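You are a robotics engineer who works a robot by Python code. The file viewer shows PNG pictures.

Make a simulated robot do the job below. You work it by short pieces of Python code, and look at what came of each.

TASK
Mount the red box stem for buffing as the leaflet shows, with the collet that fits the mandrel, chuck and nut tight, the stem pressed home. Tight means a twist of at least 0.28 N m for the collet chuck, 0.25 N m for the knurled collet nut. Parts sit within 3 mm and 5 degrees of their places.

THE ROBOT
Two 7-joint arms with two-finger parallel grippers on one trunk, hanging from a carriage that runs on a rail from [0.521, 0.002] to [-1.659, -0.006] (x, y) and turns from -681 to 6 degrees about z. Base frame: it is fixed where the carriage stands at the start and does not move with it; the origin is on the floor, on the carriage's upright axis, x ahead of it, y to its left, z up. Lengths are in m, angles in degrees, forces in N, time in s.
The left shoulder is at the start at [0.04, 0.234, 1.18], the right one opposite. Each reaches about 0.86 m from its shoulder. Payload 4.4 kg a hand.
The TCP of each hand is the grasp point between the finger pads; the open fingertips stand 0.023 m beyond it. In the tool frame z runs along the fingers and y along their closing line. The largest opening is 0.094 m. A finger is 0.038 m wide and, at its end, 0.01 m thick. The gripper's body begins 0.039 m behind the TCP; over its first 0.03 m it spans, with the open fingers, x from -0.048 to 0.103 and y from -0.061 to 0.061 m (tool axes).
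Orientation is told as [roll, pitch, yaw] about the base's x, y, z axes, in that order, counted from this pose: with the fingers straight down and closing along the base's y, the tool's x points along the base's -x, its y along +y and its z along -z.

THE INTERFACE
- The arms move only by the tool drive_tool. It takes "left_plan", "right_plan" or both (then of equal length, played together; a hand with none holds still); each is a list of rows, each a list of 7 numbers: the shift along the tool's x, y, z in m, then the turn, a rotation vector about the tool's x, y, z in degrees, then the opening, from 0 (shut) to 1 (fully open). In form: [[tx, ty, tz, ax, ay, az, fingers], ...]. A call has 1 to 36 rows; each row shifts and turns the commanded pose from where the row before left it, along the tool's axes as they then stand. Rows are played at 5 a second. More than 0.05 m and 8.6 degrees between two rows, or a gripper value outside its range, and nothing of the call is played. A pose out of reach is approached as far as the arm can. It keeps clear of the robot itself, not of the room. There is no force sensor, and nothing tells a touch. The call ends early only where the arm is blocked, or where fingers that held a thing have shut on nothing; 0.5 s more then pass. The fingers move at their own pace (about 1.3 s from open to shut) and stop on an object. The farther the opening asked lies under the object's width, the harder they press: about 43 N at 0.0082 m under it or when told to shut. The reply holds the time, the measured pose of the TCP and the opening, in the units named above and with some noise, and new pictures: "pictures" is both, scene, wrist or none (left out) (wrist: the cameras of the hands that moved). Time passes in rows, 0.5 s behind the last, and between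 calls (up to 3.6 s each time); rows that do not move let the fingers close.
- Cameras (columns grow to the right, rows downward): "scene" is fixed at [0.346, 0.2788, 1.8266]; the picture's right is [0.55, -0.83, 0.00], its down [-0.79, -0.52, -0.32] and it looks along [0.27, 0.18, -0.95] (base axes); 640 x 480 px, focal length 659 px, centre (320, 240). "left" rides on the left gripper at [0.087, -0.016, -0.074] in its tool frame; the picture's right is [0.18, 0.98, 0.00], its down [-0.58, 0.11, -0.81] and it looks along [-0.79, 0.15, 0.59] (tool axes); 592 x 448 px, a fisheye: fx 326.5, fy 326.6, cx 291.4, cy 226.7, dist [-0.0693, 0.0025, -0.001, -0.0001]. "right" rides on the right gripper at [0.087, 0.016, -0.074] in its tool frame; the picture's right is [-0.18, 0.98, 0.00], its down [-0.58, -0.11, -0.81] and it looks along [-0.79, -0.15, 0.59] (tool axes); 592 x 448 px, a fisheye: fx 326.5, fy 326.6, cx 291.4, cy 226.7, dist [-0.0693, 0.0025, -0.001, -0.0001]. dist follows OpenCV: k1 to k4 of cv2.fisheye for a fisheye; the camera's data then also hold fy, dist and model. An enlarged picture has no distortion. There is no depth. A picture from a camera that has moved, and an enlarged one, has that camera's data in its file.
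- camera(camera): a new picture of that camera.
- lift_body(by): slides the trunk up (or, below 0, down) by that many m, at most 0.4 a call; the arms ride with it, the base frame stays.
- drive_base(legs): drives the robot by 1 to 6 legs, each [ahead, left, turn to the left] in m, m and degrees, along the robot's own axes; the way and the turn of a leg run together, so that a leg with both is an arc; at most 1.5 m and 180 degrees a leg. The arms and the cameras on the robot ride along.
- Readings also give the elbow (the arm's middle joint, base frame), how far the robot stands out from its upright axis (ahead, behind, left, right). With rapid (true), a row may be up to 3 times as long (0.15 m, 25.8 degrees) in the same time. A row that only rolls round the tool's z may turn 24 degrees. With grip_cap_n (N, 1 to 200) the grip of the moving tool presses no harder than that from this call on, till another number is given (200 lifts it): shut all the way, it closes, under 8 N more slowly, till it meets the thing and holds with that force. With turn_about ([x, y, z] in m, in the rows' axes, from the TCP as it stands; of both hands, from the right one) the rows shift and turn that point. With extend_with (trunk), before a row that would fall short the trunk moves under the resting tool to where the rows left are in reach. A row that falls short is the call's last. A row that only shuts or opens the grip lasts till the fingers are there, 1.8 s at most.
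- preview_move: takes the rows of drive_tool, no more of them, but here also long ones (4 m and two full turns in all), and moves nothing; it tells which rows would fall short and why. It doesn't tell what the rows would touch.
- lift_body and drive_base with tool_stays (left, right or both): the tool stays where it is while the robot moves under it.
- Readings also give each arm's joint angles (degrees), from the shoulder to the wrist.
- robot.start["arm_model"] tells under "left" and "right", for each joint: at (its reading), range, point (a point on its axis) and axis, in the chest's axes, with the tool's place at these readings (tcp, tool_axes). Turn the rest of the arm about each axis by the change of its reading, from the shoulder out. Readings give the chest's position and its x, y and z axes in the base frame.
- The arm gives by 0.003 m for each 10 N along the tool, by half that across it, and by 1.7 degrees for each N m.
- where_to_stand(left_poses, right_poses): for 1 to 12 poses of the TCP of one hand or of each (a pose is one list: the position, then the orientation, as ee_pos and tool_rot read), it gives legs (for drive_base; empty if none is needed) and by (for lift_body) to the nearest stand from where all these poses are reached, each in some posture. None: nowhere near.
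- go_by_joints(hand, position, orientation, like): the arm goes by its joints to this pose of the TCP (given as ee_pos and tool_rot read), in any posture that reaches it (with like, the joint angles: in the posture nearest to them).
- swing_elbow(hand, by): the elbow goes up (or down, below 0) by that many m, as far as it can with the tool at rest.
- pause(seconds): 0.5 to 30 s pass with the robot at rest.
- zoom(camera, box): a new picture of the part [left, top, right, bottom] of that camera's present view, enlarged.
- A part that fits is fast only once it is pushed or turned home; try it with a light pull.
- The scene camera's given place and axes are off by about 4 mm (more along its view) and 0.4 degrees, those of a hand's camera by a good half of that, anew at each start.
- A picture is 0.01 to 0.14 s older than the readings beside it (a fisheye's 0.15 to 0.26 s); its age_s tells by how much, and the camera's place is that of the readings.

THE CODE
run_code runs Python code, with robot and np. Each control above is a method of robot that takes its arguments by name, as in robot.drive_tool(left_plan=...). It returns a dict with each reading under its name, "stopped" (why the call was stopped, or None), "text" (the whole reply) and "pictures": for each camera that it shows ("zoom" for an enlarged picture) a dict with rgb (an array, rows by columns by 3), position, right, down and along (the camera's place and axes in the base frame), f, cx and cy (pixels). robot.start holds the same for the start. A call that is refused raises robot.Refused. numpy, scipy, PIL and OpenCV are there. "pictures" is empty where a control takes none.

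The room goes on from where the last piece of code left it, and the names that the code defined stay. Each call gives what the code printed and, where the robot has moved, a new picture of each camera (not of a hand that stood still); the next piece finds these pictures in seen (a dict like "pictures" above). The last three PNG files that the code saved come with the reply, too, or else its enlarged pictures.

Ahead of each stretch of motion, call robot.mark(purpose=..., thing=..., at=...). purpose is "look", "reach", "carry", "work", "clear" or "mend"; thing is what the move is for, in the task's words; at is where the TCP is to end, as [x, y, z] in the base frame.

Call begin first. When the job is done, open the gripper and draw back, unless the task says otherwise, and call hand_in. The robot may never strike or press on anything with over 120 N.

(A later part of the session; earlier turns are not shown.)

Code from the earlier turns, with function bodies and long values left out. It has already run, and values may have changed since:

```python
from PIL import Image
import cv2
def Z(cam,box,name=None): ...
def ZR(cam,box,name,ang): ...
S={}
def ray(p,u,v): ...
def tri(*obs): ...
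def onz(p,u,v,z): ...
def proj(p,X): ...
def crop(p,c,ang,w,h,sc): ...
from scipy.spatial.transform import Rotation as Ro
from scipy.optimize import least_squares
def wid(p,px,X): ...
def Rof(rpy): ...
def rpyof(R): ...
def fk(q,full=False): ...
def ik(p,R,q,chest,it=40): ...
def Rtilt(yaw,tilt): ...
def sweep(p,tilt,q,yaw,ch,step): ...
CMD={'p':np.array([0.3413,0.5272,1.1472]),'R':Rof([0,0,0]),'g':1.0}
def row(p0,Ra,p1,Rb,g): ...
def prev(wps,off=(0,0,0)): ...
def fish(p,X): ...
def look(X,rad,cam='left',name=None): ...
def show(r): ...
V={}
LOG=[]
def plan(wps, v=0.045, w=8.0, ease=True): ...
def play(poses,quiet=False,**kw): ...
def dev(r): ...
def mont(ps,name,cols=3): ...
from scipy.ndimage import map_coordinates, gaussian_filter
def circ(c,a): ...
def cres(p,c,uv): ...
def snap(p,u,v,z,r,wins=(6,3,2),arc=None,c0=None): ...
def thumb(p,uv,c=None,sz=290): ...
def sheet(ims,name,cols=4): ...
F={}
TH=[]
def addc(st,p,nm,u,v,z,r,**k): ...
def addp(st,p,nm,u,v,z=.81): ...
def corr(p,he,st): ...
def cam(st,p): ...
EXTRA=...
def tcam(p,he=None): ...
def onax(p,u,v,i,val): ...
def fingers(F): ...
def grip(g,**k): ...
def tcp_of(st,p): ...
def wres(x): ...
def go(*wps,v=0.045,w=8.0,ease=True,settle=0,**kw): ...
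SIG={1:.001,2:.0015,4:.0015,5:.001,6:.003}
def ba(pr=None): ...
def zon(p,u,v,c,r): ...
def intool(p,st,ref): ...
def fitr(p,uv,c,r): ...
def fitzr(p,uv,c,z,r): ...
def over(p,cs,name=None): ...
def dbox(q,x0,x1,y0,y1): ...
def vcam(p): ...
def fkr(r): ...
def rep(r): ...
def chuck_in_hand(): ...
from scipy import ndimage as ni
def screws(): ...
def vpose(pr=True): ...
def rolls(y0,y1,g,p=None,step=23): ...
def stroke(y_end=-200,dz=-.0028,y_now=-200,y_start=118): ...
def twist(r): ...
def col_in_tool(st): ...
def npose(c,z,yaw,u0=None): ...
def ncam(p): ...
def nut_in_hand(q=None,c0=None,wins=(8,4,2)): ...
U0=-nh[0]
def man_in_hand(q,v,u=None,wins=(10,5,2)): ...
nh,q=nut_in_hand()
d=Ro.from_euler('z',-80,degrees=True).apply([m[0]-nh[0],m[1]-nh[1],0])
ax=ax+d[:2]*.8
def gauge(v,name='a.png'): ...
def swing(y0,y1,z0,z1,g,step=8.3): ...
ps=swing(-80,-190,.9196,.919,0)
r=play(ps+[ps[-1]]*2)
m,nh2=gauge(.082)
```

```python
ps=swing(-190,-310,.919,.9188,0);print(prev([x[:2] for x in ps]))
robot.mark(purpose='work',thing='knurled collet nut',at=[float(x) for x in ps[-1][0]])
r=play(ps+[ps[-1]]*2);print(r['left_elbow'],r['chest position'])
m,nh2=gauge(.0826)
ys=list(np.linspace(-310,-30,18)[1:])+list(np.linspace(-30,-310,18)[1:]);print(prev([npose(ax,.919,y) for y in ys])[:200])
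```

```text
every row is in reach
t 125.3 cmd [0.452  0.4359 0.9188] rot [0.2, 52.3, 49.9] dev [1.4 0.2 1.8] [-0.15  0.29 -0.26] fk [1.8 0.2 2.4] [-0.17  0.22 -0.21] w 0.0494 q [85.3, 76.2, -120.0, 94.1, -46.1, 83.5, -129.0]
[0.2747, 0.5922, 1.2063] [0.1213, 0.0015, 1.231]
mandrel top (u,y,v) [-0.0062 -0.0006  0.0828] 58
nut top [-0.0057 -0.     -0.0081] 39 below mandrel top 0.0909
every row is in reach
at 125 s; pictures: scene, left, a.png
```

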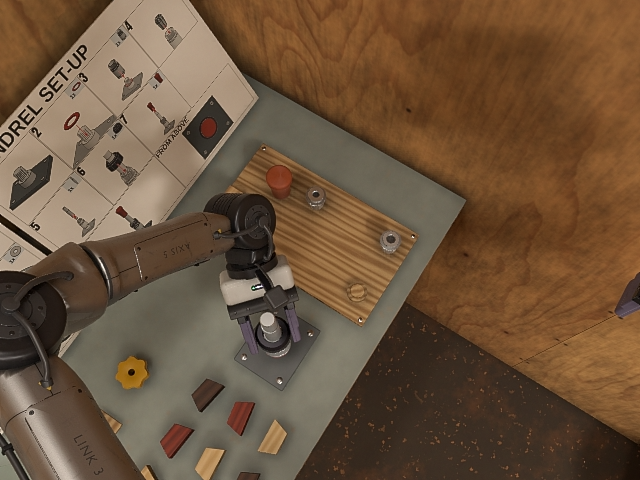

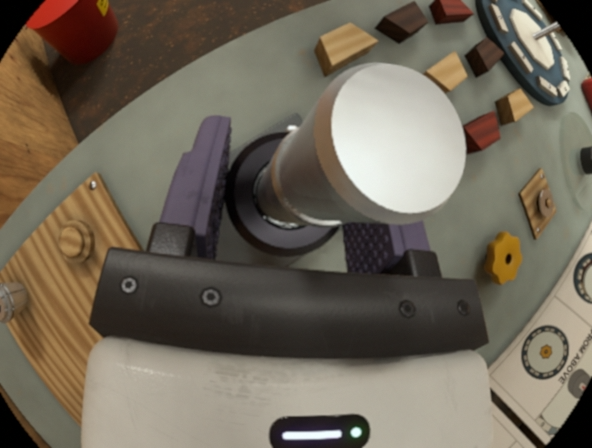

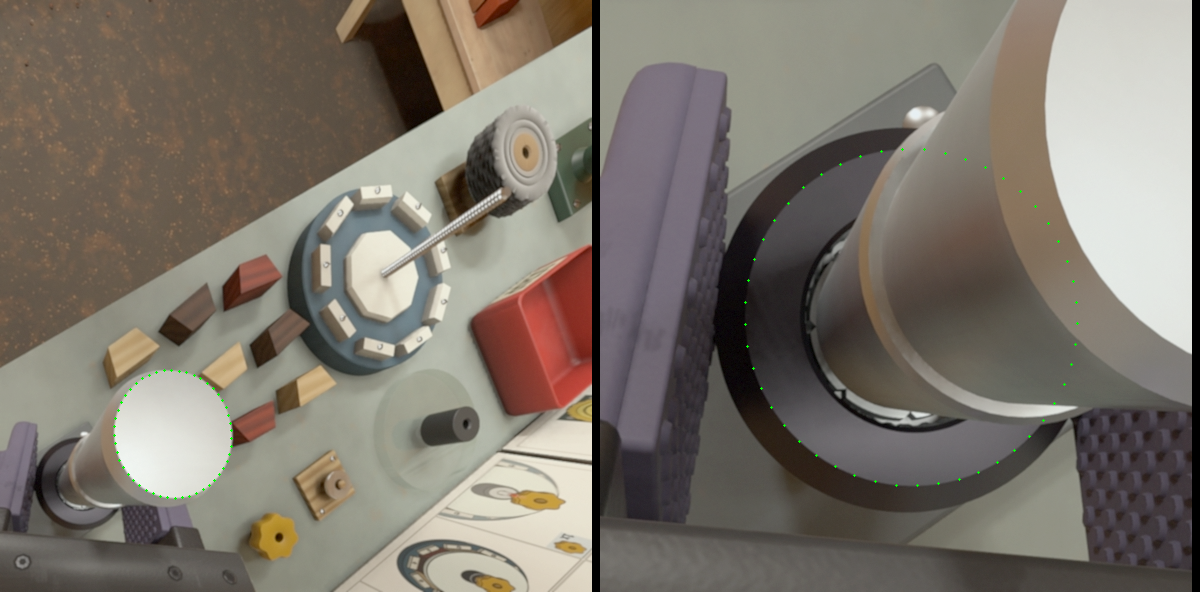

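```python
p=cam(8,V[8]['c']);c=F['nuti'];ims=[]
im=(255*(crop(p,(195,533),0,600,500,4.5)/255.)**.45).astype(np.uint8).copy()
for dz,col in((.004,(255,0,0)),(.007,(0,255,0)),(.010,(0,160,255))):
    for q in proj(p,circ([c[0],c[1],.835-dz,.0134],np.radians(np.arange(230,340,8.)))): q=(q-.5-[195,533])*4.5+[300,250];cv2.circle(im,(int(q[0]),int(q[1])),2,col,-1)
Image.fromarray(im).save('b.png')
NS={'y':-310,'z':.9188}
def nstroke(y0=-50,y1=-330):
    z=NS['z'];z1=z-.0015*(y0-y1)/360
    back=swing(NS['y'],y0,z,z,.68);fw=swing(y0,y1,z-.0003,z1,0)
    tx=prev([x[:2] for x in back[2::3]+back[-1:]+fw[2::3]+fw[-1:]]);assert 'every' in tx,tx
    robot.mark(purpose='work',thing='knurled collet nut',at=[float(x) for x in fw[-1][0]])
    r=play([(CMD['p'],CMD['R'],.68)]+back,quiet=True);assert not r['stopped'] and 'short' not in r['text']
    r=play([back[-1],(*back[-1][:2],0.)]);assert .048<r['left_grip_width']<.051
    r=play(fw+[fw[-1]]*2);NS.update(y=y1,z=z1);print(r['left_elbow'],'twist',round(twist(r),2));return r
r=nstroke();m,nh2=gauge(.0853)
```

```text
t 134.9 cmd [0.452  0.4272 0.9188] rot [0.3, 52.0, -49.7] dev [-0.2  1.  -0.8] [ 0.12 -0.14  0.06] fk [ 1.4  0.9 -0.8] [ 0.21 -0.12 -0.02] w 0.0495 q [81.9, 60.8, -117.6, 112.8, 77.6, -111.9, 7.6]
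t 142.5 cmd [0.4533 0.4344 0.9176] rot [0.0, 52.2, 29.6] dev [ 0.3 -0.  -0.7] [-0.1   0.17 -0.4 ] fk [ 0.8  0.6 -1.2] [ 0.04  0.19 -0.51] w 0.0495 q [84.4, 70.5, -119.2, 93.1, -54.8, 92.3, -138.0]
[0.3076, 0.5812, 1.2002] twist -0.45
mandrel top (u,y,v) [-0.0056 -0.0007  0.087 ] 58
nut top [-0.0056 -0.0001 -0.005 ] 39 below mandrel top 0.092
at 143 s; pictures: scene, left, b.png, a.png
```

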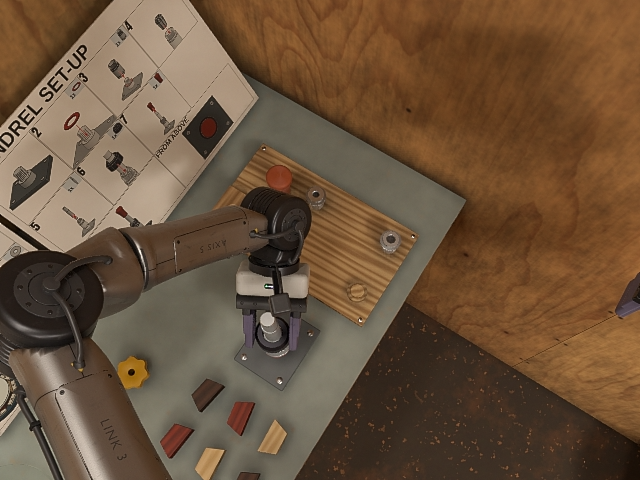

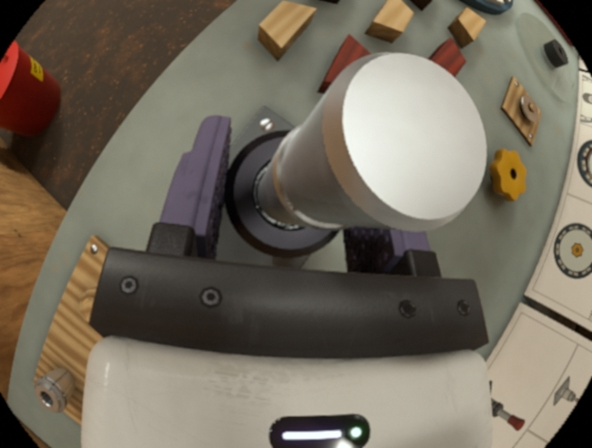

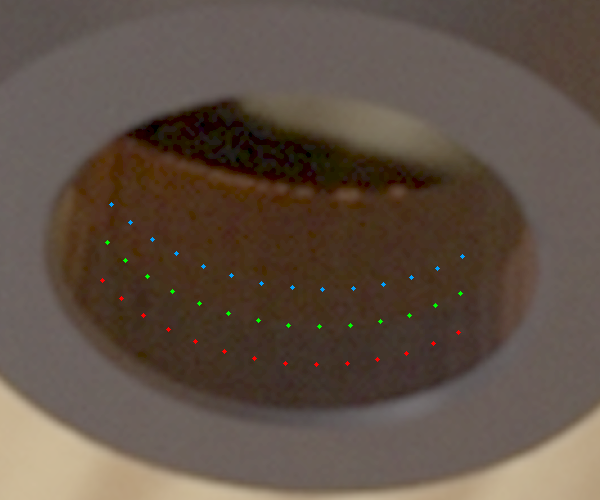

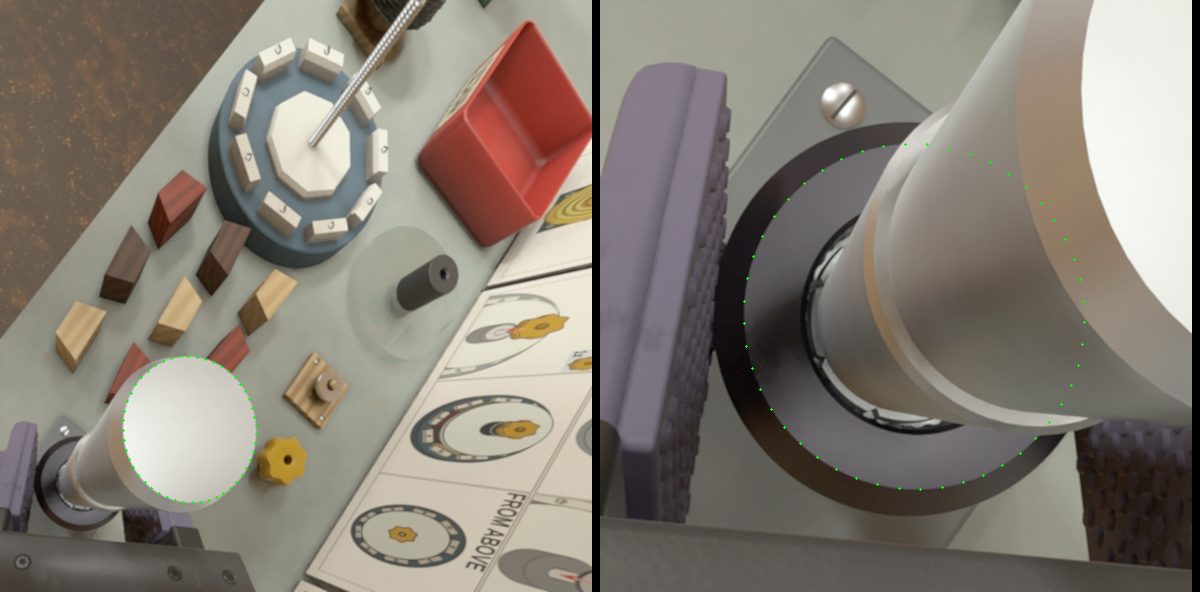

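```python
def gauge(v,name='a.png'):
    q=Z('left',[200,20,560,275]);p=ncam(q);best=None
    for dv in(0,-.001,.001,-.002,.002,-.004,.004):
        try: uv,c=snap(p,0,0,0,0,c0=[-U0,0,v+dv,.0088],wins=(10,5,2))
        except Exception: continue
        x=fitr(p,uv,c,F['man'][3])
        if abs(x[1])<.0016 and(best is None or len(uv)>best[0]): best=(len(uv),x,c)
    q2=Z('left',[195,105,375,275]);p2=ncam(q2);uv,c=snap(p2,0,0,0,0,c0=[-U0,0,-.006,.0211],wins=(11,4,2),arc=[(-170,30)]);x=fitr(p2,uv,c,F['nutf'][3])
    print('mandrel top',best[1].round(4),best[0],'nut top',x.round(4),len(uv),'below mandrel top',round(best[1][2]-x[2],4))
    mont([over(p2,[c])],name);return best[1],x
last=m[2]-nh2[2]
for i in range(2):
    r=nstroke();m,nh2=gauge(m[2]+.0012);now=m[2]-nh2[2]
    adv=now-last;last=now
    if adv<.0008 or twist(r)>0: break
```

```text
t 151.7 cmd [0.452  0.4272 0.9176] rot [0.1, 52.2, -50.2] dev [ 0.1  0.1 -0.9] [ 0.19  0.08 -0.28] fk [ 0.4  1.5 -1.9] [ 0.21  0.13 -0.3 ] w 0.0497 q [83.6, 60.3, -120.2, 112.8, 78.1, -110.7, 7.6]
t 159.3 cmd [0.4533 0.4344 0.9165] rot [-0.1, 52.2, 29.9] dev [ 1.1 -0.5 -1.4] [-0.15  0.14 -0.02] fk [-0.3 -0.8 -1.5] [-0.14  0.2  -0.12] w 0.0496 q [86.4, 70.0, -122.5, 92.9, -53.7, 91.0, -138.8]
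[0.3104, 0.5766, 1.2051] twist -0.07
mandrel top [-0.0053 -0.0008  0.0889] 58 nut top [-0.0052 -0.0001 -0.0042] 39 below mandrel top 0.0931
t 169.1 cmd [0.452  0.4272 0.9165] rot [0.5, 52.0, -49.6] dev [-0.2  1.2 -3.9] [ 0.2  -0.24  0.01] fk [ 0.9  0.1 -2.7] [ 0.14 -0.31 -0.08] w 0.0496 q [83.2, 60.4, -119.7, 112.8, 77.9, -110.6, 7.9]
t 176.7 cmd [0.4533 0.4344 0.9153] rot [-0.5, 52.3, 29.5] dev [-0.1  0.3 -2.1] [-0.42  0.11 -0.11] fk [-0.5 -0.4 -3.6] [-0.29  0.16 -0.17] w 0.0496 q [86.4, 69.7, -123.0, 92.6, -53.5, 90.6, -139.3]
[0.3139, 0.5807, 1.2056] twist -0.14
mandrel top [-0.0052 -0.0011  0.0911] 58 nut top [-0.005  -0.0001 -0.0032] 39 below mandrel top 0.0944
at 177 s; pictures: scene, left, a.png
```

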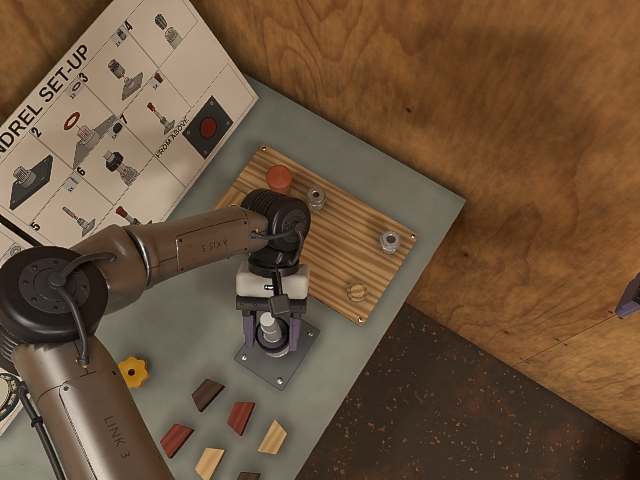

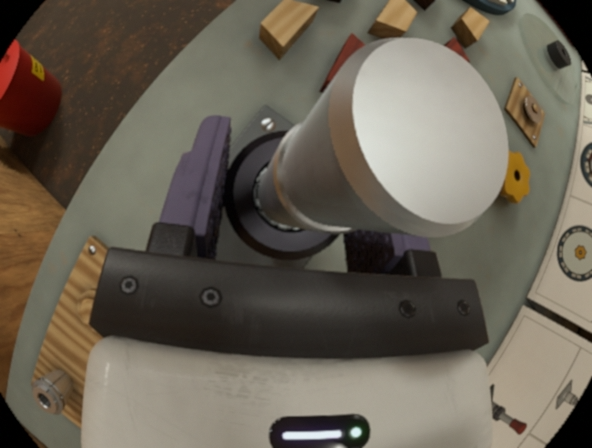

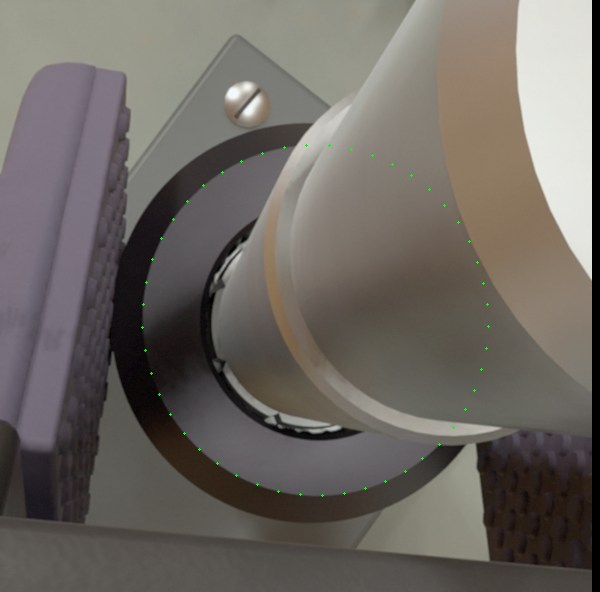

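```python
def regrip(up,y0=-50):
    z=NS['z'];back=swing(NS['y'],y0,z,z+up,.68)
    tx=prev([x[:2] for x in back]);assert 'every' in tx,tx
    robot.mark(purpose='work',thing='knurled collet nut',at=[float(x) for x in back[-1][0]])
    r=play([(CMD['p'],CMD['R'],.68)]+back,quiet=True);assert not r['stopped'] and 'short' not in r['text']
    r=play([back[-1],(*back[-1][:2],0.)]);assert .048<r['left_grip_width']<.051
    NS.update(y=y0,z=z+up)
def nturn(y1,settle=2,**k):
    z=NS['z'];z1=z-.0015*(NS['y']-y1)/360;fw=swing(NS['y'],y1,z,z1,0)
    tx=prev([x[:2] for x in fw]);assert 'every' in tx,tx
    robot.mark(purpose='work',thing='knurled collet nut',at=[float(x) for x in fw[-1][0]])
    r=play(fw+[fw[-1]]*settle,**k);NS.update(y=y1,z=z1);print('twist',round(twist(r),2));return r
regrip(.0035);r=nturn(-330);m,nh2=gauge(.0897)
```

```text
t 186.0 cmd [0.452  0.4272 0.9188] rot [0.3, 52.3, -49.9] dev [-0.1  1.2 -5.8] [ 0.35  0.05 -0.14] fk [-0.8  1.1 -5.1] [ 0.38 -0.14 -0.25] w 0.0493 q [82.5, 60.4, -119.0, 112.6, 77.5, -111.1, 7.7]
t 193.6 cmd [0.4533 0.4344 0.9176] rot [-0.1, 52.2, 29.4] dev [-0.  -0.3 -6.1] [-0.15  0.14 -0.52] fk [-0.1 -0.4 -5.4] [-0.15  0.05 -0.44] w 0.0495 q [87.2, 69.6, -123.7, 92.8, -53.5, 90.6, -139.3]
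twist -0.48
mandrel top [-0.0051 -0.0008  0.0911] 58 nut top [-0.0049 -0.0001 -0.0044] 39 below mandrel top 0.0955
at 194 s; pictures: scene, a.png
```

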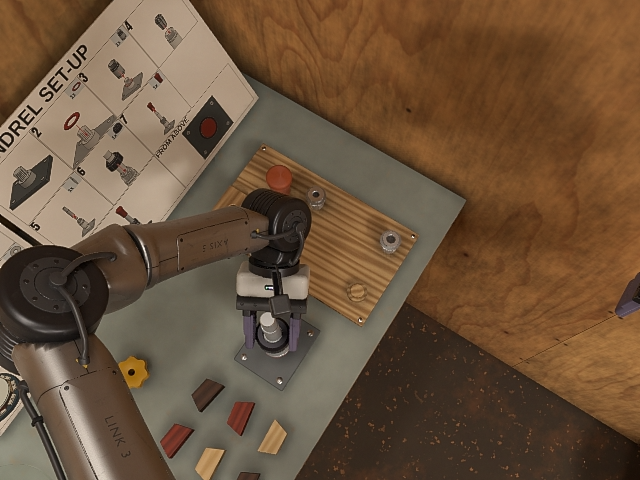

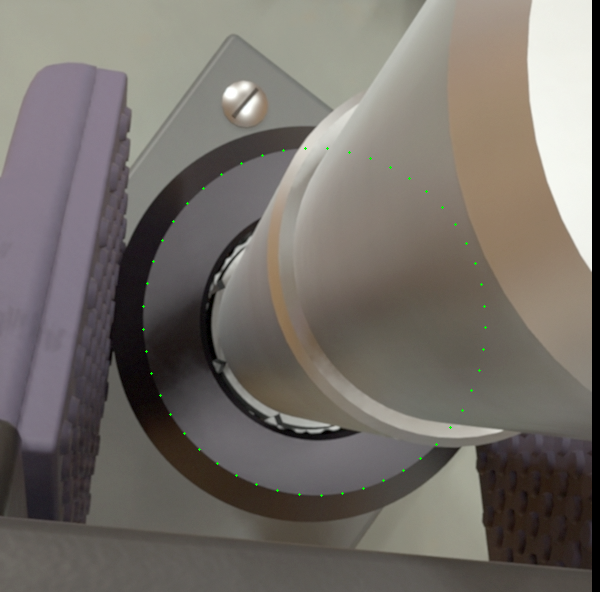

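```python
CMD['p']=CMD['p']+[0,0,-.0057];NS['z']-=.0057
regrip(.003);r=LOG[-1][1];t0=twist(r);print(t0)
for y in range(-106,-331,-56):
    r=nturn(y,settle=1)
    if r['stopped'] or twist(r)>.35: break
m,nh2=gauge(.0905)
```

```text
t 203.3 cmd [0.452  0.4272 0.9149] rot [0.0, 52.2, -50.2] dev [-0.   0.6  0.1] [ 0.15  0.13 -0.2 ] fk [ 1.   0.3 -0.3] [ 0.09  0.15 -0.18] w 0.0497 q [82.5, 60.5, -118.8, 112.6, 77.8, -111.2, 7.4]
-0.19231785758293474
t 205.4 cmd [0.4468 0.4261 0.9147] rot [0.1, 52.3, -106.3] dev [ 1.9  1.5 -0.4] [ 0.27 -0.14 -0.38] fk [ 2.4  0.8 -0.1] [ 0.29 -0.13 -0.43] w 0.0497 q [86.6, 64.6, -134.0, 133.0, 30.9, -106.7, -23.7]
twist -0.41
t 207.3 cmd [0.443  0.4298 0.9145] rot [0.2, 52.3, -161.6] dev [0.8 0.9 0.5] [-0.02 -0.32  0.24] fk [ 1.6  0.3 -0.8] [ 0.05 -0.27  0.3 ] w 0.0496 q [76.4, 90.4, -129.6, 138.1, -15.3, -63.3, -68.3]
twist 0.27
t 209.5 cmd [0.4439 0.4351 0.9142] rot [0.4, 52.0, 142.6] dev [-1.2  1.7 -1.8] [-0.19  0.15  0.28] fk [ 0.1  1.7 -2.3] [-0.05  0.12  0.53] w 0.0493 q [84.7, 102.1, -128.1, 121.6, -39.8, 8.2, -81.4]
twist 0.41
mandrel top [-0.0066  0.0003  0.0841] 18 nut top [-0.0077 -0.0001 -0.0051] 37 below mandrel top 0.0892
at 209 s; pictures: scene, left, a.png
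```

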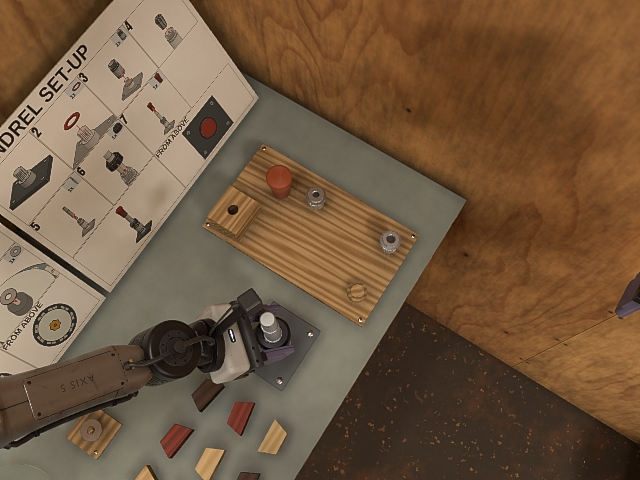

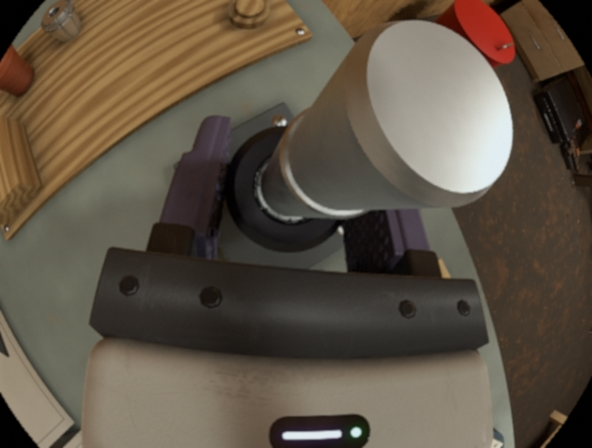

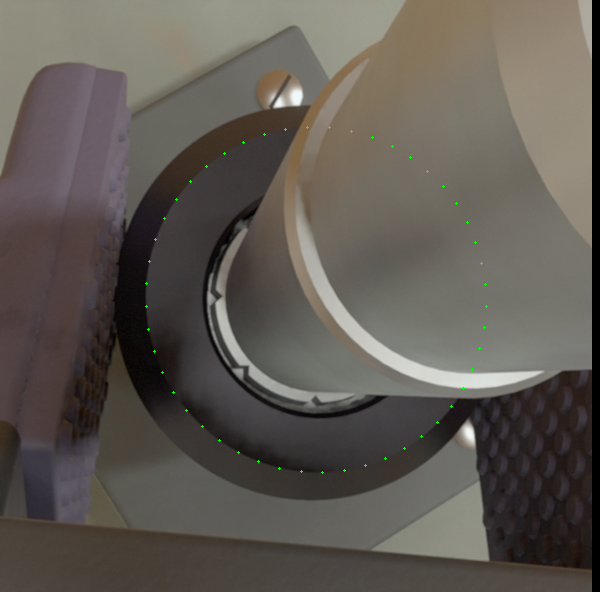

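```python
def gauge2():
    q2=Z('left',[195,105,375,275]);p2=ncam(q2);uv,c=snap(p2,0,0,0,0,c0=[-.0075,0,-.005,.0211],wins=(11,4,2),arc=[(-170,30)]);x=fitr(p2,uv,c,F['nutf'][3])
    q=Z('left',[330,5,540,235]);p=ncam(q);best=None
    for du in(0,-.001,.001):
      for dv in(0,-.001,.001):
        try: uv,c=snap(p,0,0,0,0,c0=[x[0]+du,0,x[2]+.096+dv,.0088],wins=(14,6,2))
        except Exception: continue
        if best is None or len(uv)>best[0]: best=(len(uv),fitr(p,uv,c,F['man'][3]))
    print('mandrel top',best[1].round(4),best[0],'nut',x.round(4),'gap',round(best[1][2]-x[2],4));return Z('left',[245,155,330,240])
r=play([(CMD['p'],CMD['R'],0.)]*3,grip_cap_n=200);print(twist(r));qa=gauge2()
ps=swing(-218,-232,NS['z'],NS['z'],0,step=5);r=play(ps+[ps[-1]]*3);NS['y']=-232;print(twist(r));qb=gauge2()
mont([(255*(q['rgb']/255.)**.55).astype(np.uint8) for q in(qa,qb)],'a.png')
```

```text
t 210.1 cmd [0.4439 0.4351 0.9142] rot [0.4, 52.0, 142.5] dev [-1.2  1.7 -1.8] [-0.19  0.15  0.18] fk [-0.2  1.  -2.4] [-0.16  0.21  0.38] w 0.0491 q [84.8, 102.1, -128.2, 121.6, -39.7, 8.4, -81.5]
0.2799522050650906
mandrel top [-0.008   0.0001  0.091 ] 58 nut [-0.0077 -0.     -0.005 ] gap 0.096
t 211.6 cmd [0.4449 0.4361 0.9142] rot [0.3, 51.7, 129.4] dev [-1.8  3.2 -1.7] [0.12 0.33 1.16] fk [-0.8  1.8  1. ] [0.18 0.22 1.15] w 0.0493 q [87.4, 100.5, -128.1, 116.4, -34.8, 22.8, -93.0]
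1.155594846530644
mandrel top [-0.005   0.0003  0.0912] 11 nut [-0.0063 -0.0004 -0.0054] gap 0.0966
at 212 s; pictures: scene, left, a.png
```

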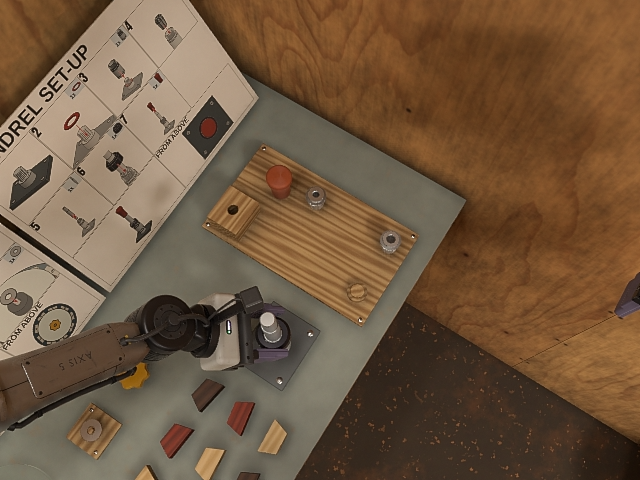

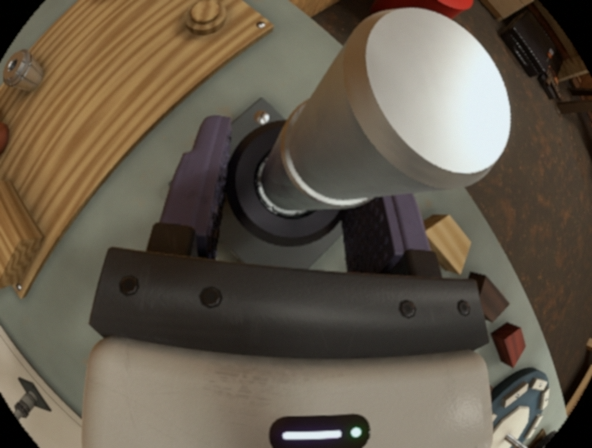

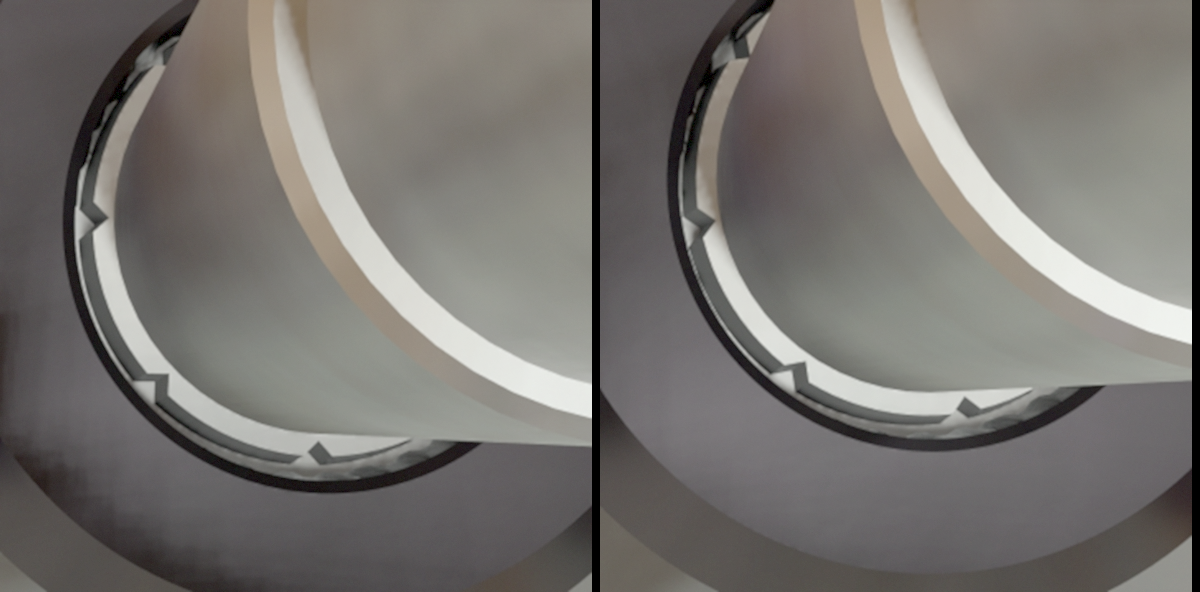

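```python
robot.mark(purpose='clear',thing='knurled collet nut',at=[float(x) for x in npose(ax,.945,-232,.075)[0]])
r=grip(.7);print('free twist',twist(r))
STM=np.array([.6683,.573])
for ye in(-232,-200,-150,-100):
    w=[npose(ax,.945,-232,.075),([.43,.53,1.02],Rtilt((-232*3+ye)/4,32)),([.62,.57,.97],Rtilt(ye,4)),([*STM,.91],Rtilt(ye,0)),([*STM,.87],Rtilt(ye,0)),([.6,.53,1.09],Rtilt(ye,0)),([.449,.431,1.09],Rtilt(ye,0)),([.449,.431,1.01],Rtilt(ye,0))]
    print(ye,prev(w)[:200])
print(r['text'].split('\n')[11])
```

```text
t 212.4 cmd [0.4449 0.4361 0.9142] rot [0.3, 51.6, 127.9] dev [ 0.5  1.3 -0.2] [ 0.2   0.39 -0.34] fk [0.6 0.4 1.7] [ 0.2   0.29 -0.29] w 0.0656 q [87.4, 100.1, -127.8, 116.0, -35.0, 24.1, -93.3]
free twist -0.3127462268089972
-232 every row is in reach
-200 every row is in reach
-150 every row is in reach
-100 every row is in reach
left joints allow a turn about the tool's z of: [90.0, -360.0]
at 212 s; pictures: scene, left
```

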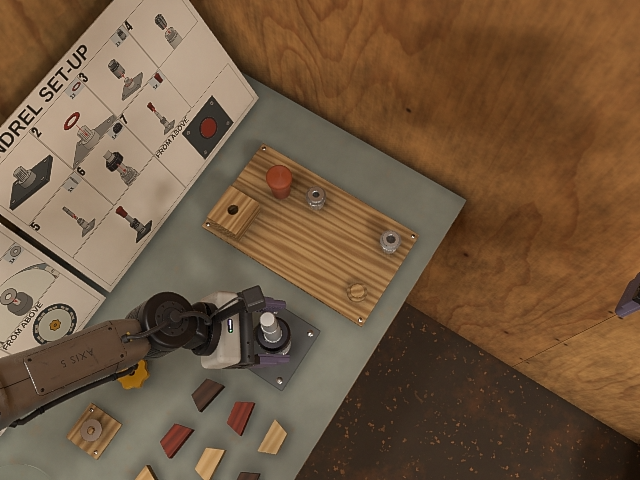

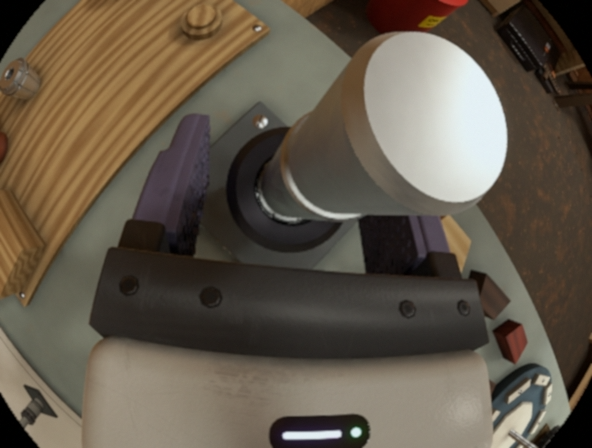

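```python
wp=[(*npose(ax,.925,-232,.035),.7),(*npose(ax,.955,-232,.08),.7),([.43,.53,1.02],(-224,32),.67),([.62,.57,.975],(-202,4),.62),([*(STM-[.001,0]),.94],(-200,0),.6),([*(STM-[.001,0]),.912],(-200,0),.6)]
ps=plan(wp,v=.028,w=6);tx=prev([x[:2] for x in ps]);print(len(ps),tx);assert 'every' in tx
r=play(ps[:4],quiet=True)
robot.mark(purpose='reach',thing='red box stem',at=[0.6673,0.573,0.912])
r=play(ps[4:]+[ps[-1]]*3);print(r['left_elbow'])
V[30]={'s':look([*STM,.855],.04,name='a.png')};S['c30']=look([.4493,.4314,.93],.06,'scene','b.png')
```

```text
19 every row is in reach
t 217.3 cmd [0.6673 0.573  0.912 ] rot [-0.1, -0.2, 159.7] dev [-0.7  0.6 -0.3] [ 0.16  0.15 -0.3 ] fk [-0.8  0.1 -0.3] [ 0.19  0.08 -0.34] w 0.0565 q [65.8, 61.5, -77.7, 63.6, -96.4, 76.9, -18.8]
[0.35, 0.5502, 1.1536]
at 217 s; pictures: scene, left, a.png, b.png
```

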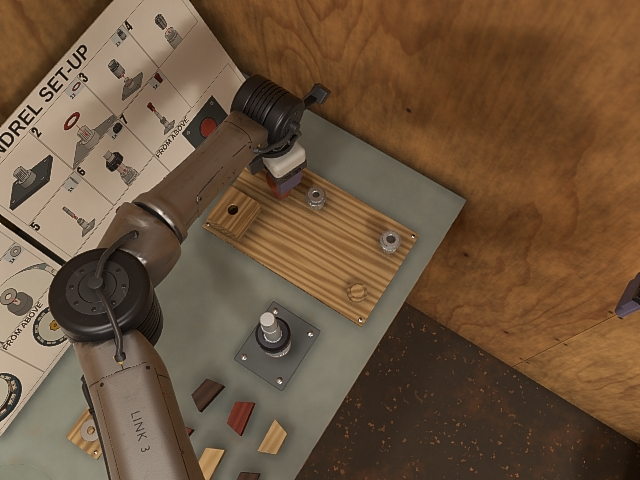

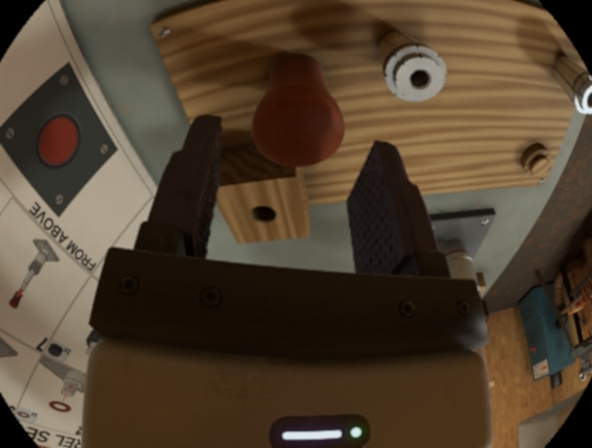

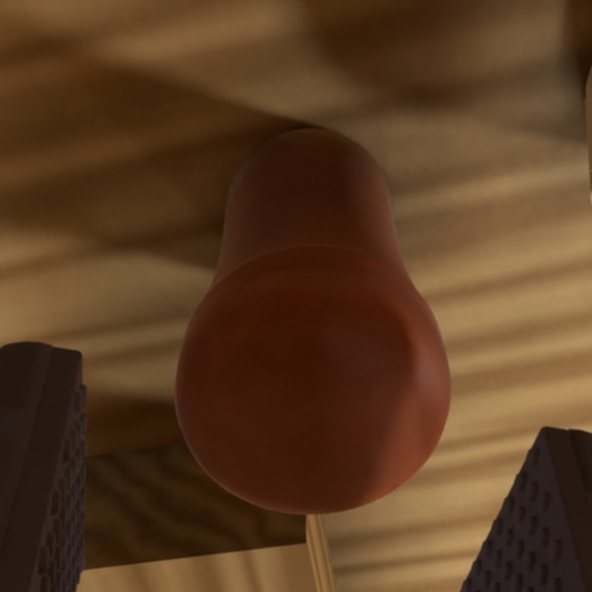

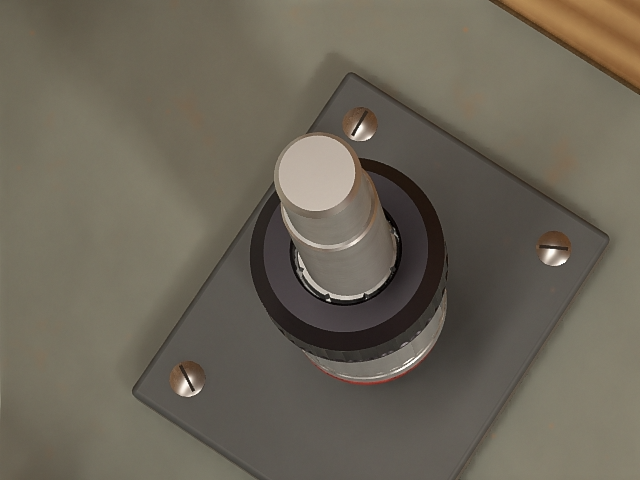

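```python
SIG[30]=.0009
V[30]['peg']=Z('left',[510,130,562,185]);V[30]['b3']=Z('left',[145,12,185,52]);V[30]['c10']=Z('left',[370,25,455,110])
addc(30,V[30]['peg'],'peg',0,0,0,0,c0=F['peg'],wins=(14,6,2))
addc('S',S['stem'],'c10',455,347,.8504,.0126,wins=(3,2));addc(1,V[1]['col'],'c10',464,381,.8504,.0127,wins=(3,2));addc(30,V[30]['c10'],'c10',0,0,0,0,c0=[.6795,.5105,.8504,.0126],wins=(12,5,2))
addc('S',S['c30'],'man2',317,173,1.003,.0088,wins=(3,2))
EXTRA.append(lambda F:(F['man2'][2:]-np.r_[F['col'][2]+.097,F['man'][3]])/[7e-4,5e-5])
ba(['c10','man2','peg','col'])
def sil(p,seed):
    im=gaussian_filter(p['rgb'].astype(float),(1,1,0));k=im[...,1]/(im[...,0]+1e-3)
    m=ni.binary_opening((k<.54)&(im[...,0]>25),iterations=2);lab,n=ni.label(m);m=ni.binary_fill_holes(ni.binary_closing(lab==lab[int(seed[1]),int(seed[0])],iterations=3))
    c=max(cv2.findContours(m.astype(np.uint8),cv2.RETR_EXTERNAL,cv2.CHAIN_APPROX_NONE)[0],key=len)[:,0]+.5
    return c[::max(1,len(c)//70)]
SV=[(st,q,sil(q,proj(cam(st,q),[*STM,.845]))) for st,q in(('S',S['stem']),(1,V[1]['stem']),(9,V[9]['all']),(25,V[25]['all']),(30,V[30]['s']))]
KZ=np.array([.001,.012,.024,.034,.042,.049])
def prof(x):
    hc,Rr,rho=x[6:9];a=np.radians(np.linspace(0,80,25))
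    h=np.linspace(.001,hc,60);return np.r_[h,hc+rho*np.sin(a)],np.r_[np.interp(h,np.r_[KZ,hc],np.r_[x[:6],Rr]),Rr-rho+rho*np.cos(a)]
def sres(p,uv,foot,x,lean=(0,0)):
    h,rr=prof(x);d=p['along']+np.outer((uv[:,0]-p['cx'])/p['f'],p['right'])+np.outer((uv[:,1]-p['cy'])/p['f'],p['down']);d/=np.linalg.norm(d,axis=1)[:,None]
    Q=Ro.from_rotvec([lean[0],lean[1],0]).as_matrix();o=(p['position']-foot)@Q;d=d@Q
    t=(h[None]-o[2])/d[:,2:3];return (np.hypot(o[0]+d[:,0:1]*t,o[1]+d[:,1:2]*t)-rr).min(1)
def f(y): return np.concatenate([sres(cam(st,q),uv,np.r_[y[:2],.8097],y[2:]) for st,q,uv in SV]+[np.diff(y[2:8],2)*.3])*1e3
s=least_squares(f,[*STM,.0155,.016,.0165,.018,.0195,.021,.056,.0213,.005],loss='cauchy',f_scale=.3,x_scale=1e-3);SX=s.x[2:];STM=s.x[:2];print(s.x.round(4),np.median(np.abs(s.fun)))
t,R=tcp_of(30,V[30]['s']);print(t.round(4),'stem ring in tool',(R.T@(np.r_[STM,.8097+SX[6]]-t)).round(4))
sheet(TH+[thumb(q,uv) for st,q,uv in SV],'a.png',5);TH.clear()
```

```text
30 peg 40 [0.5849 0.3707 0.8238 0.0112]
S c10 52 [0.6828 0.5085 0.8504 0.0126]
1 c10 44 [0.6831 0.5088 0.8504 0.0127]
30 c10 36 [0.6788 0.5089 0.8504 0.0128]
S man2 60 [0.4534 0.4294 1.003  0.0088]
HE [-0.6 -0.   0.3] [0.19 0.25 0.  ] sd [0.3 0.3 0.5] [0.07 0.09 0.08] cost 82.4 last stop [-0.5  0.2 -0.5] [ 0.16 -0.03  0.08]
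peg [0.5869 0.3719 0.8238 0.011 ] [0.4 0.3 0.5 0. ] [('S', 1.2), (1, 0.3), (2, 0.4), (3, 0.4), (14, 0.3), (21, 0.9), (30, 0.6)]
col [0.4494 0.4314 0.9051 0.0127] [0.3 0.3 0.7 0. ] [(18, 0.3), ('S', 0.4), (21, 0.3)]
c10 [0.6795 0.5097 0.8505 0.0126] [0.4 0.4 0.6 0. ] [('S', 0.3), (1, 0.4), (30, 0.5)]
man2 [0.45   0.4313 1.0021 0.0088] [0.4 0.4 1.  0. ] [('S', 0.2)]
[0.6664 0.5712 0.0139 0.0141 0.0145 0.0155 0.0175 0.02   0.059  0.0206
 0.0008] 0.3981269233898979
[0.6665 0.574  0.9121] stem ring in tool [0.001  0.0029 0.0434]
at 217 s; pictures: a.png
```

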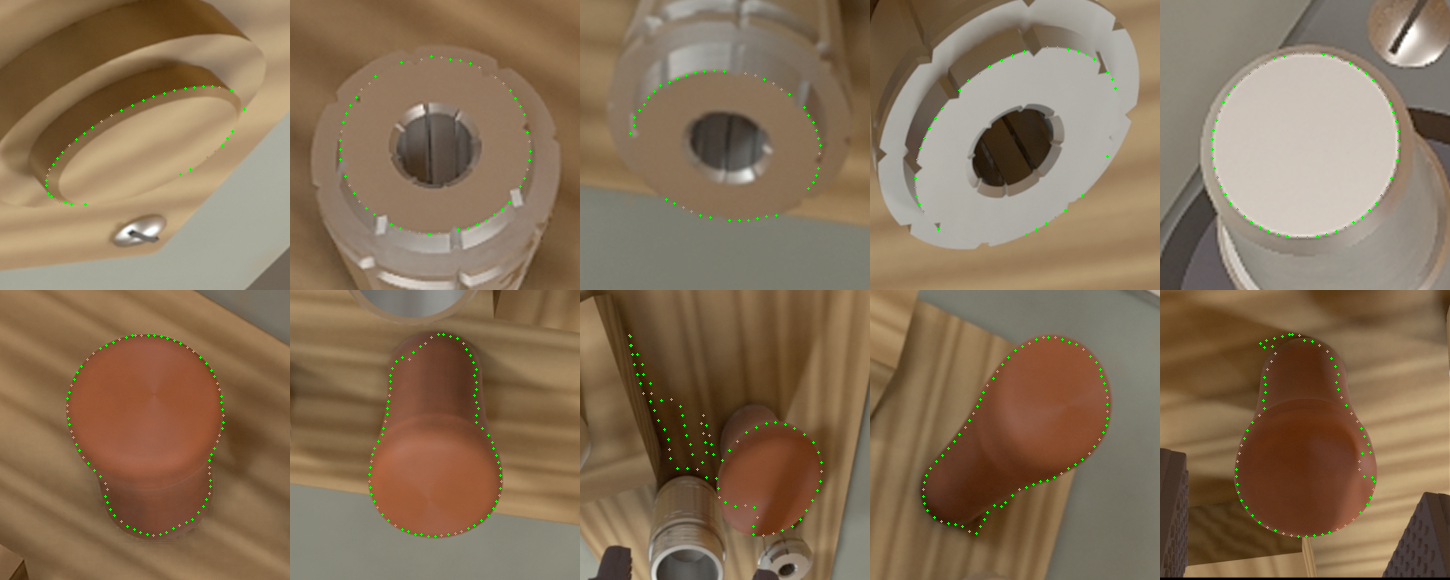

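```python
def outline(p,foot,x,lean=(0,0),n=90):
    h,rr=prof(x);Q=Ro.from_rotvec([lean[0],lean[1],0]).as_matrix();H,W=p['rgb'].shape[:2];m=np.zeros((H*4,W*4),np.uint8);a=np.linspace(0,2*np.pi,120)
    for hh,r_ in zip(h,rr): cv2.fillPoly(m,[np.round(proj(p,circ([0,0,hh,r_],a)@Q.T+foot)*4-.5).astype(np.int32)],1)
    c=(max(cv2.findContours(m,cv2.RETR_EXTERNAL,cv2.CHAIN_APPROX_NONE)[0],key=len)[:,0]+.5)/4;c=ni.gaussian_filter1d(c,10,axis=0,mode='wrap')
    t=np.roll(c,-5,0)-np.roll(c,5,0);t/=np.linalg.norm(t,axis=1)[:,None];i=np.linspace(0,len(c)-1,n).astype(int);return c[i],np.c_[t[i,1],-t[i,0]]
def edge(p,q,n,w):
    im=gaussian_filter(p['rgb'].astype(float),(.8,.8,0));s=np.arange(-w,w+.01,.25);pts=q[:,None]+n[:,None]*s[None,:,None]
    f=lambda P:np.stack([map_coordinates(im[...,k],[P[...,1]-.5,P[...,0]-.5],order=1) for k in range(3)],-1)
    g=np.linalg.norm(f(pts+n[:,None]*.8)-f(pts-n[:,None]*.8),axis=-1);j=g.argmax(1);uv=pts[np.arange(len(q)),j]
    return uv[(j>0)&(j<len(s)-1)&(g.max(1)>3)&(uv.min(1)>6)&(uv[:,0]<im.shape[1]-6)&(uv[:,1]<im.shape[0]-6)]
y=np.r_[STM+[.0005,0],.0155,.0155,.016,.017,.0185,.0205,.056,.0213,.004]
for w in(7,5,3):
    SV=[(st,q,edge(q,*outline(cam(st,q),np.r_[y[:2],.8097],y[2:]),w)) for st,q,_ in SV]
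    s=least_squares(f,y,loss='cauchy',f_scale=.2,x_scale=1e-3);y=s.x;print(y.round(4),np.median(np.abs(s.fun)))
SX=y[2:];STM=y[:2];ds=R.T@(np.r_[STM,.8097+SX[6]]-t);print('ring in tool',ds.round(4))
sheet([thumb(q,outline(cam(st,q),np.r_[y[:2],.8097],y[2:])[0]) for st,q,uv in SV],'a.png',5)
```

```text
[0.6664 0.5714 0.0156 0.0158 0.016  0.0172 0.0186 0.0205 0.0579 0.021
 0.0043] 0.15544111208366101
[0.6663 0.5714 0.0156 0.0158 0.016  0.0171 0.0183 0.0205 0.0584 0.021
 0.0038] 0.13547713213234516
[0.6663 0.5714 0.0156 0.0158 0.0161 0.0171 0.0185 0.0206 0.0583 0.021
 0.0039] 0.1370778745737357
ring in tool [0.0009 0.0028 0.0441]
at 217 s; pictures: a.png
```

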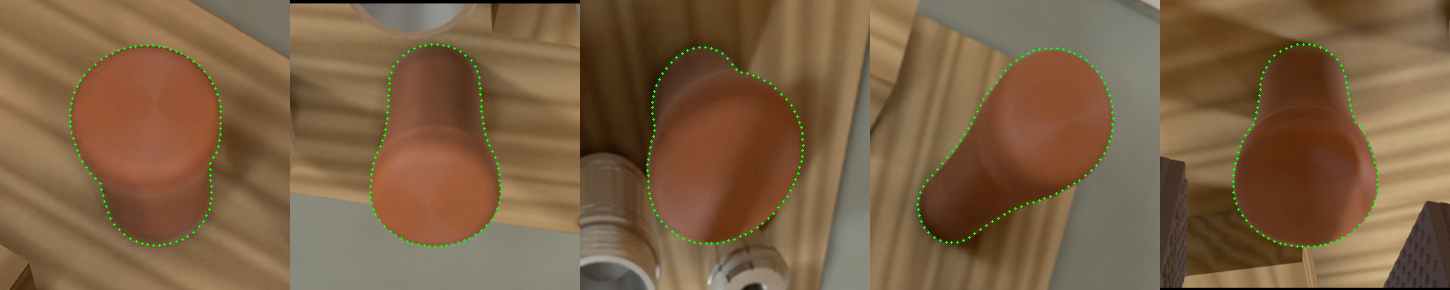

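```python
d=R@np.r_[ds[:2],0];P=CMD['p']+[d[0],d[1],0];P[2]=.871
robot.mark(purpose='reach',thing='red box stem',at=[float(x) for x in P])
ps=plan([(P+[0,0,.03],(-200,0),.57),(P,(-200,0),.55)],v=.01)
r=play(ps+[ps[-1],(ps[-1][0],ps[-1][1],0.0)],grip_cap_n=40);assert .039<r['left_grip_width']<.044
V[31]={'s':Z('left',[205,65,385,255])}
robot.mark(purpose='carry',thing='red box stem',at=[0.4495,0.431,1.073])
ps=plan([(P+[0,0,.05],(-200,0),0),([.63,.55,1.03],(-200,0),0),([.53,.485,1.10],(-200,0),0),([.4495,.431,1.10],(-200,0),0),([.4495,.431,1.085],(-200,0),0)],v=.03)
ps+=[(np.array([.4495,.431,z]),ps[-1][1],0) for z in(1.079,1.075,1.073,1.073,1.073,1.073)]
tx=prev([x[:2] for x in ps]+[([.4495,.431,1.01],ps[-1][1])]);assert 'every' in tx,tx
r=play(ps)
V[32]={'s':Z('left',[205,65,385,255]),'tip':Z('left',[245,5,345,125])};mont([V[31]['s'],V[32]['s']],'a.png');mont([V[32]['tip']],'b.png')
```

```text
t 219.9 cmd [0.6672 0.5701 0.871 ] rot [0.0, -0.3, 159.7] dev [ 1.5  1.7 -0.3] [ 0.1   0.28 -0.3 ] fk [ 0.3  0.4 -0.5] [ 0.18  0.17 -0.33] w 0.0399 q [62.4, 58.7, -78.1, 59.4, -96.4, 72.8, -20.2]
t 224.4 cmd [0.4495 0.431  1.073 ] rot [0.0, -0.2, 159.6] dev [ 0.7  1.  -0.9] [ 0.07  0.19 -0.4 ] fk [ 0.1  0.4 -0.9] [ 0.2   0.18 -0.44] w 0.0399 q [70.6, 92.3, -70.2, 131.0, -89.2, 90.1, 18.3]
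at 224 s; pictures: scene, left, a.png, b.png
```

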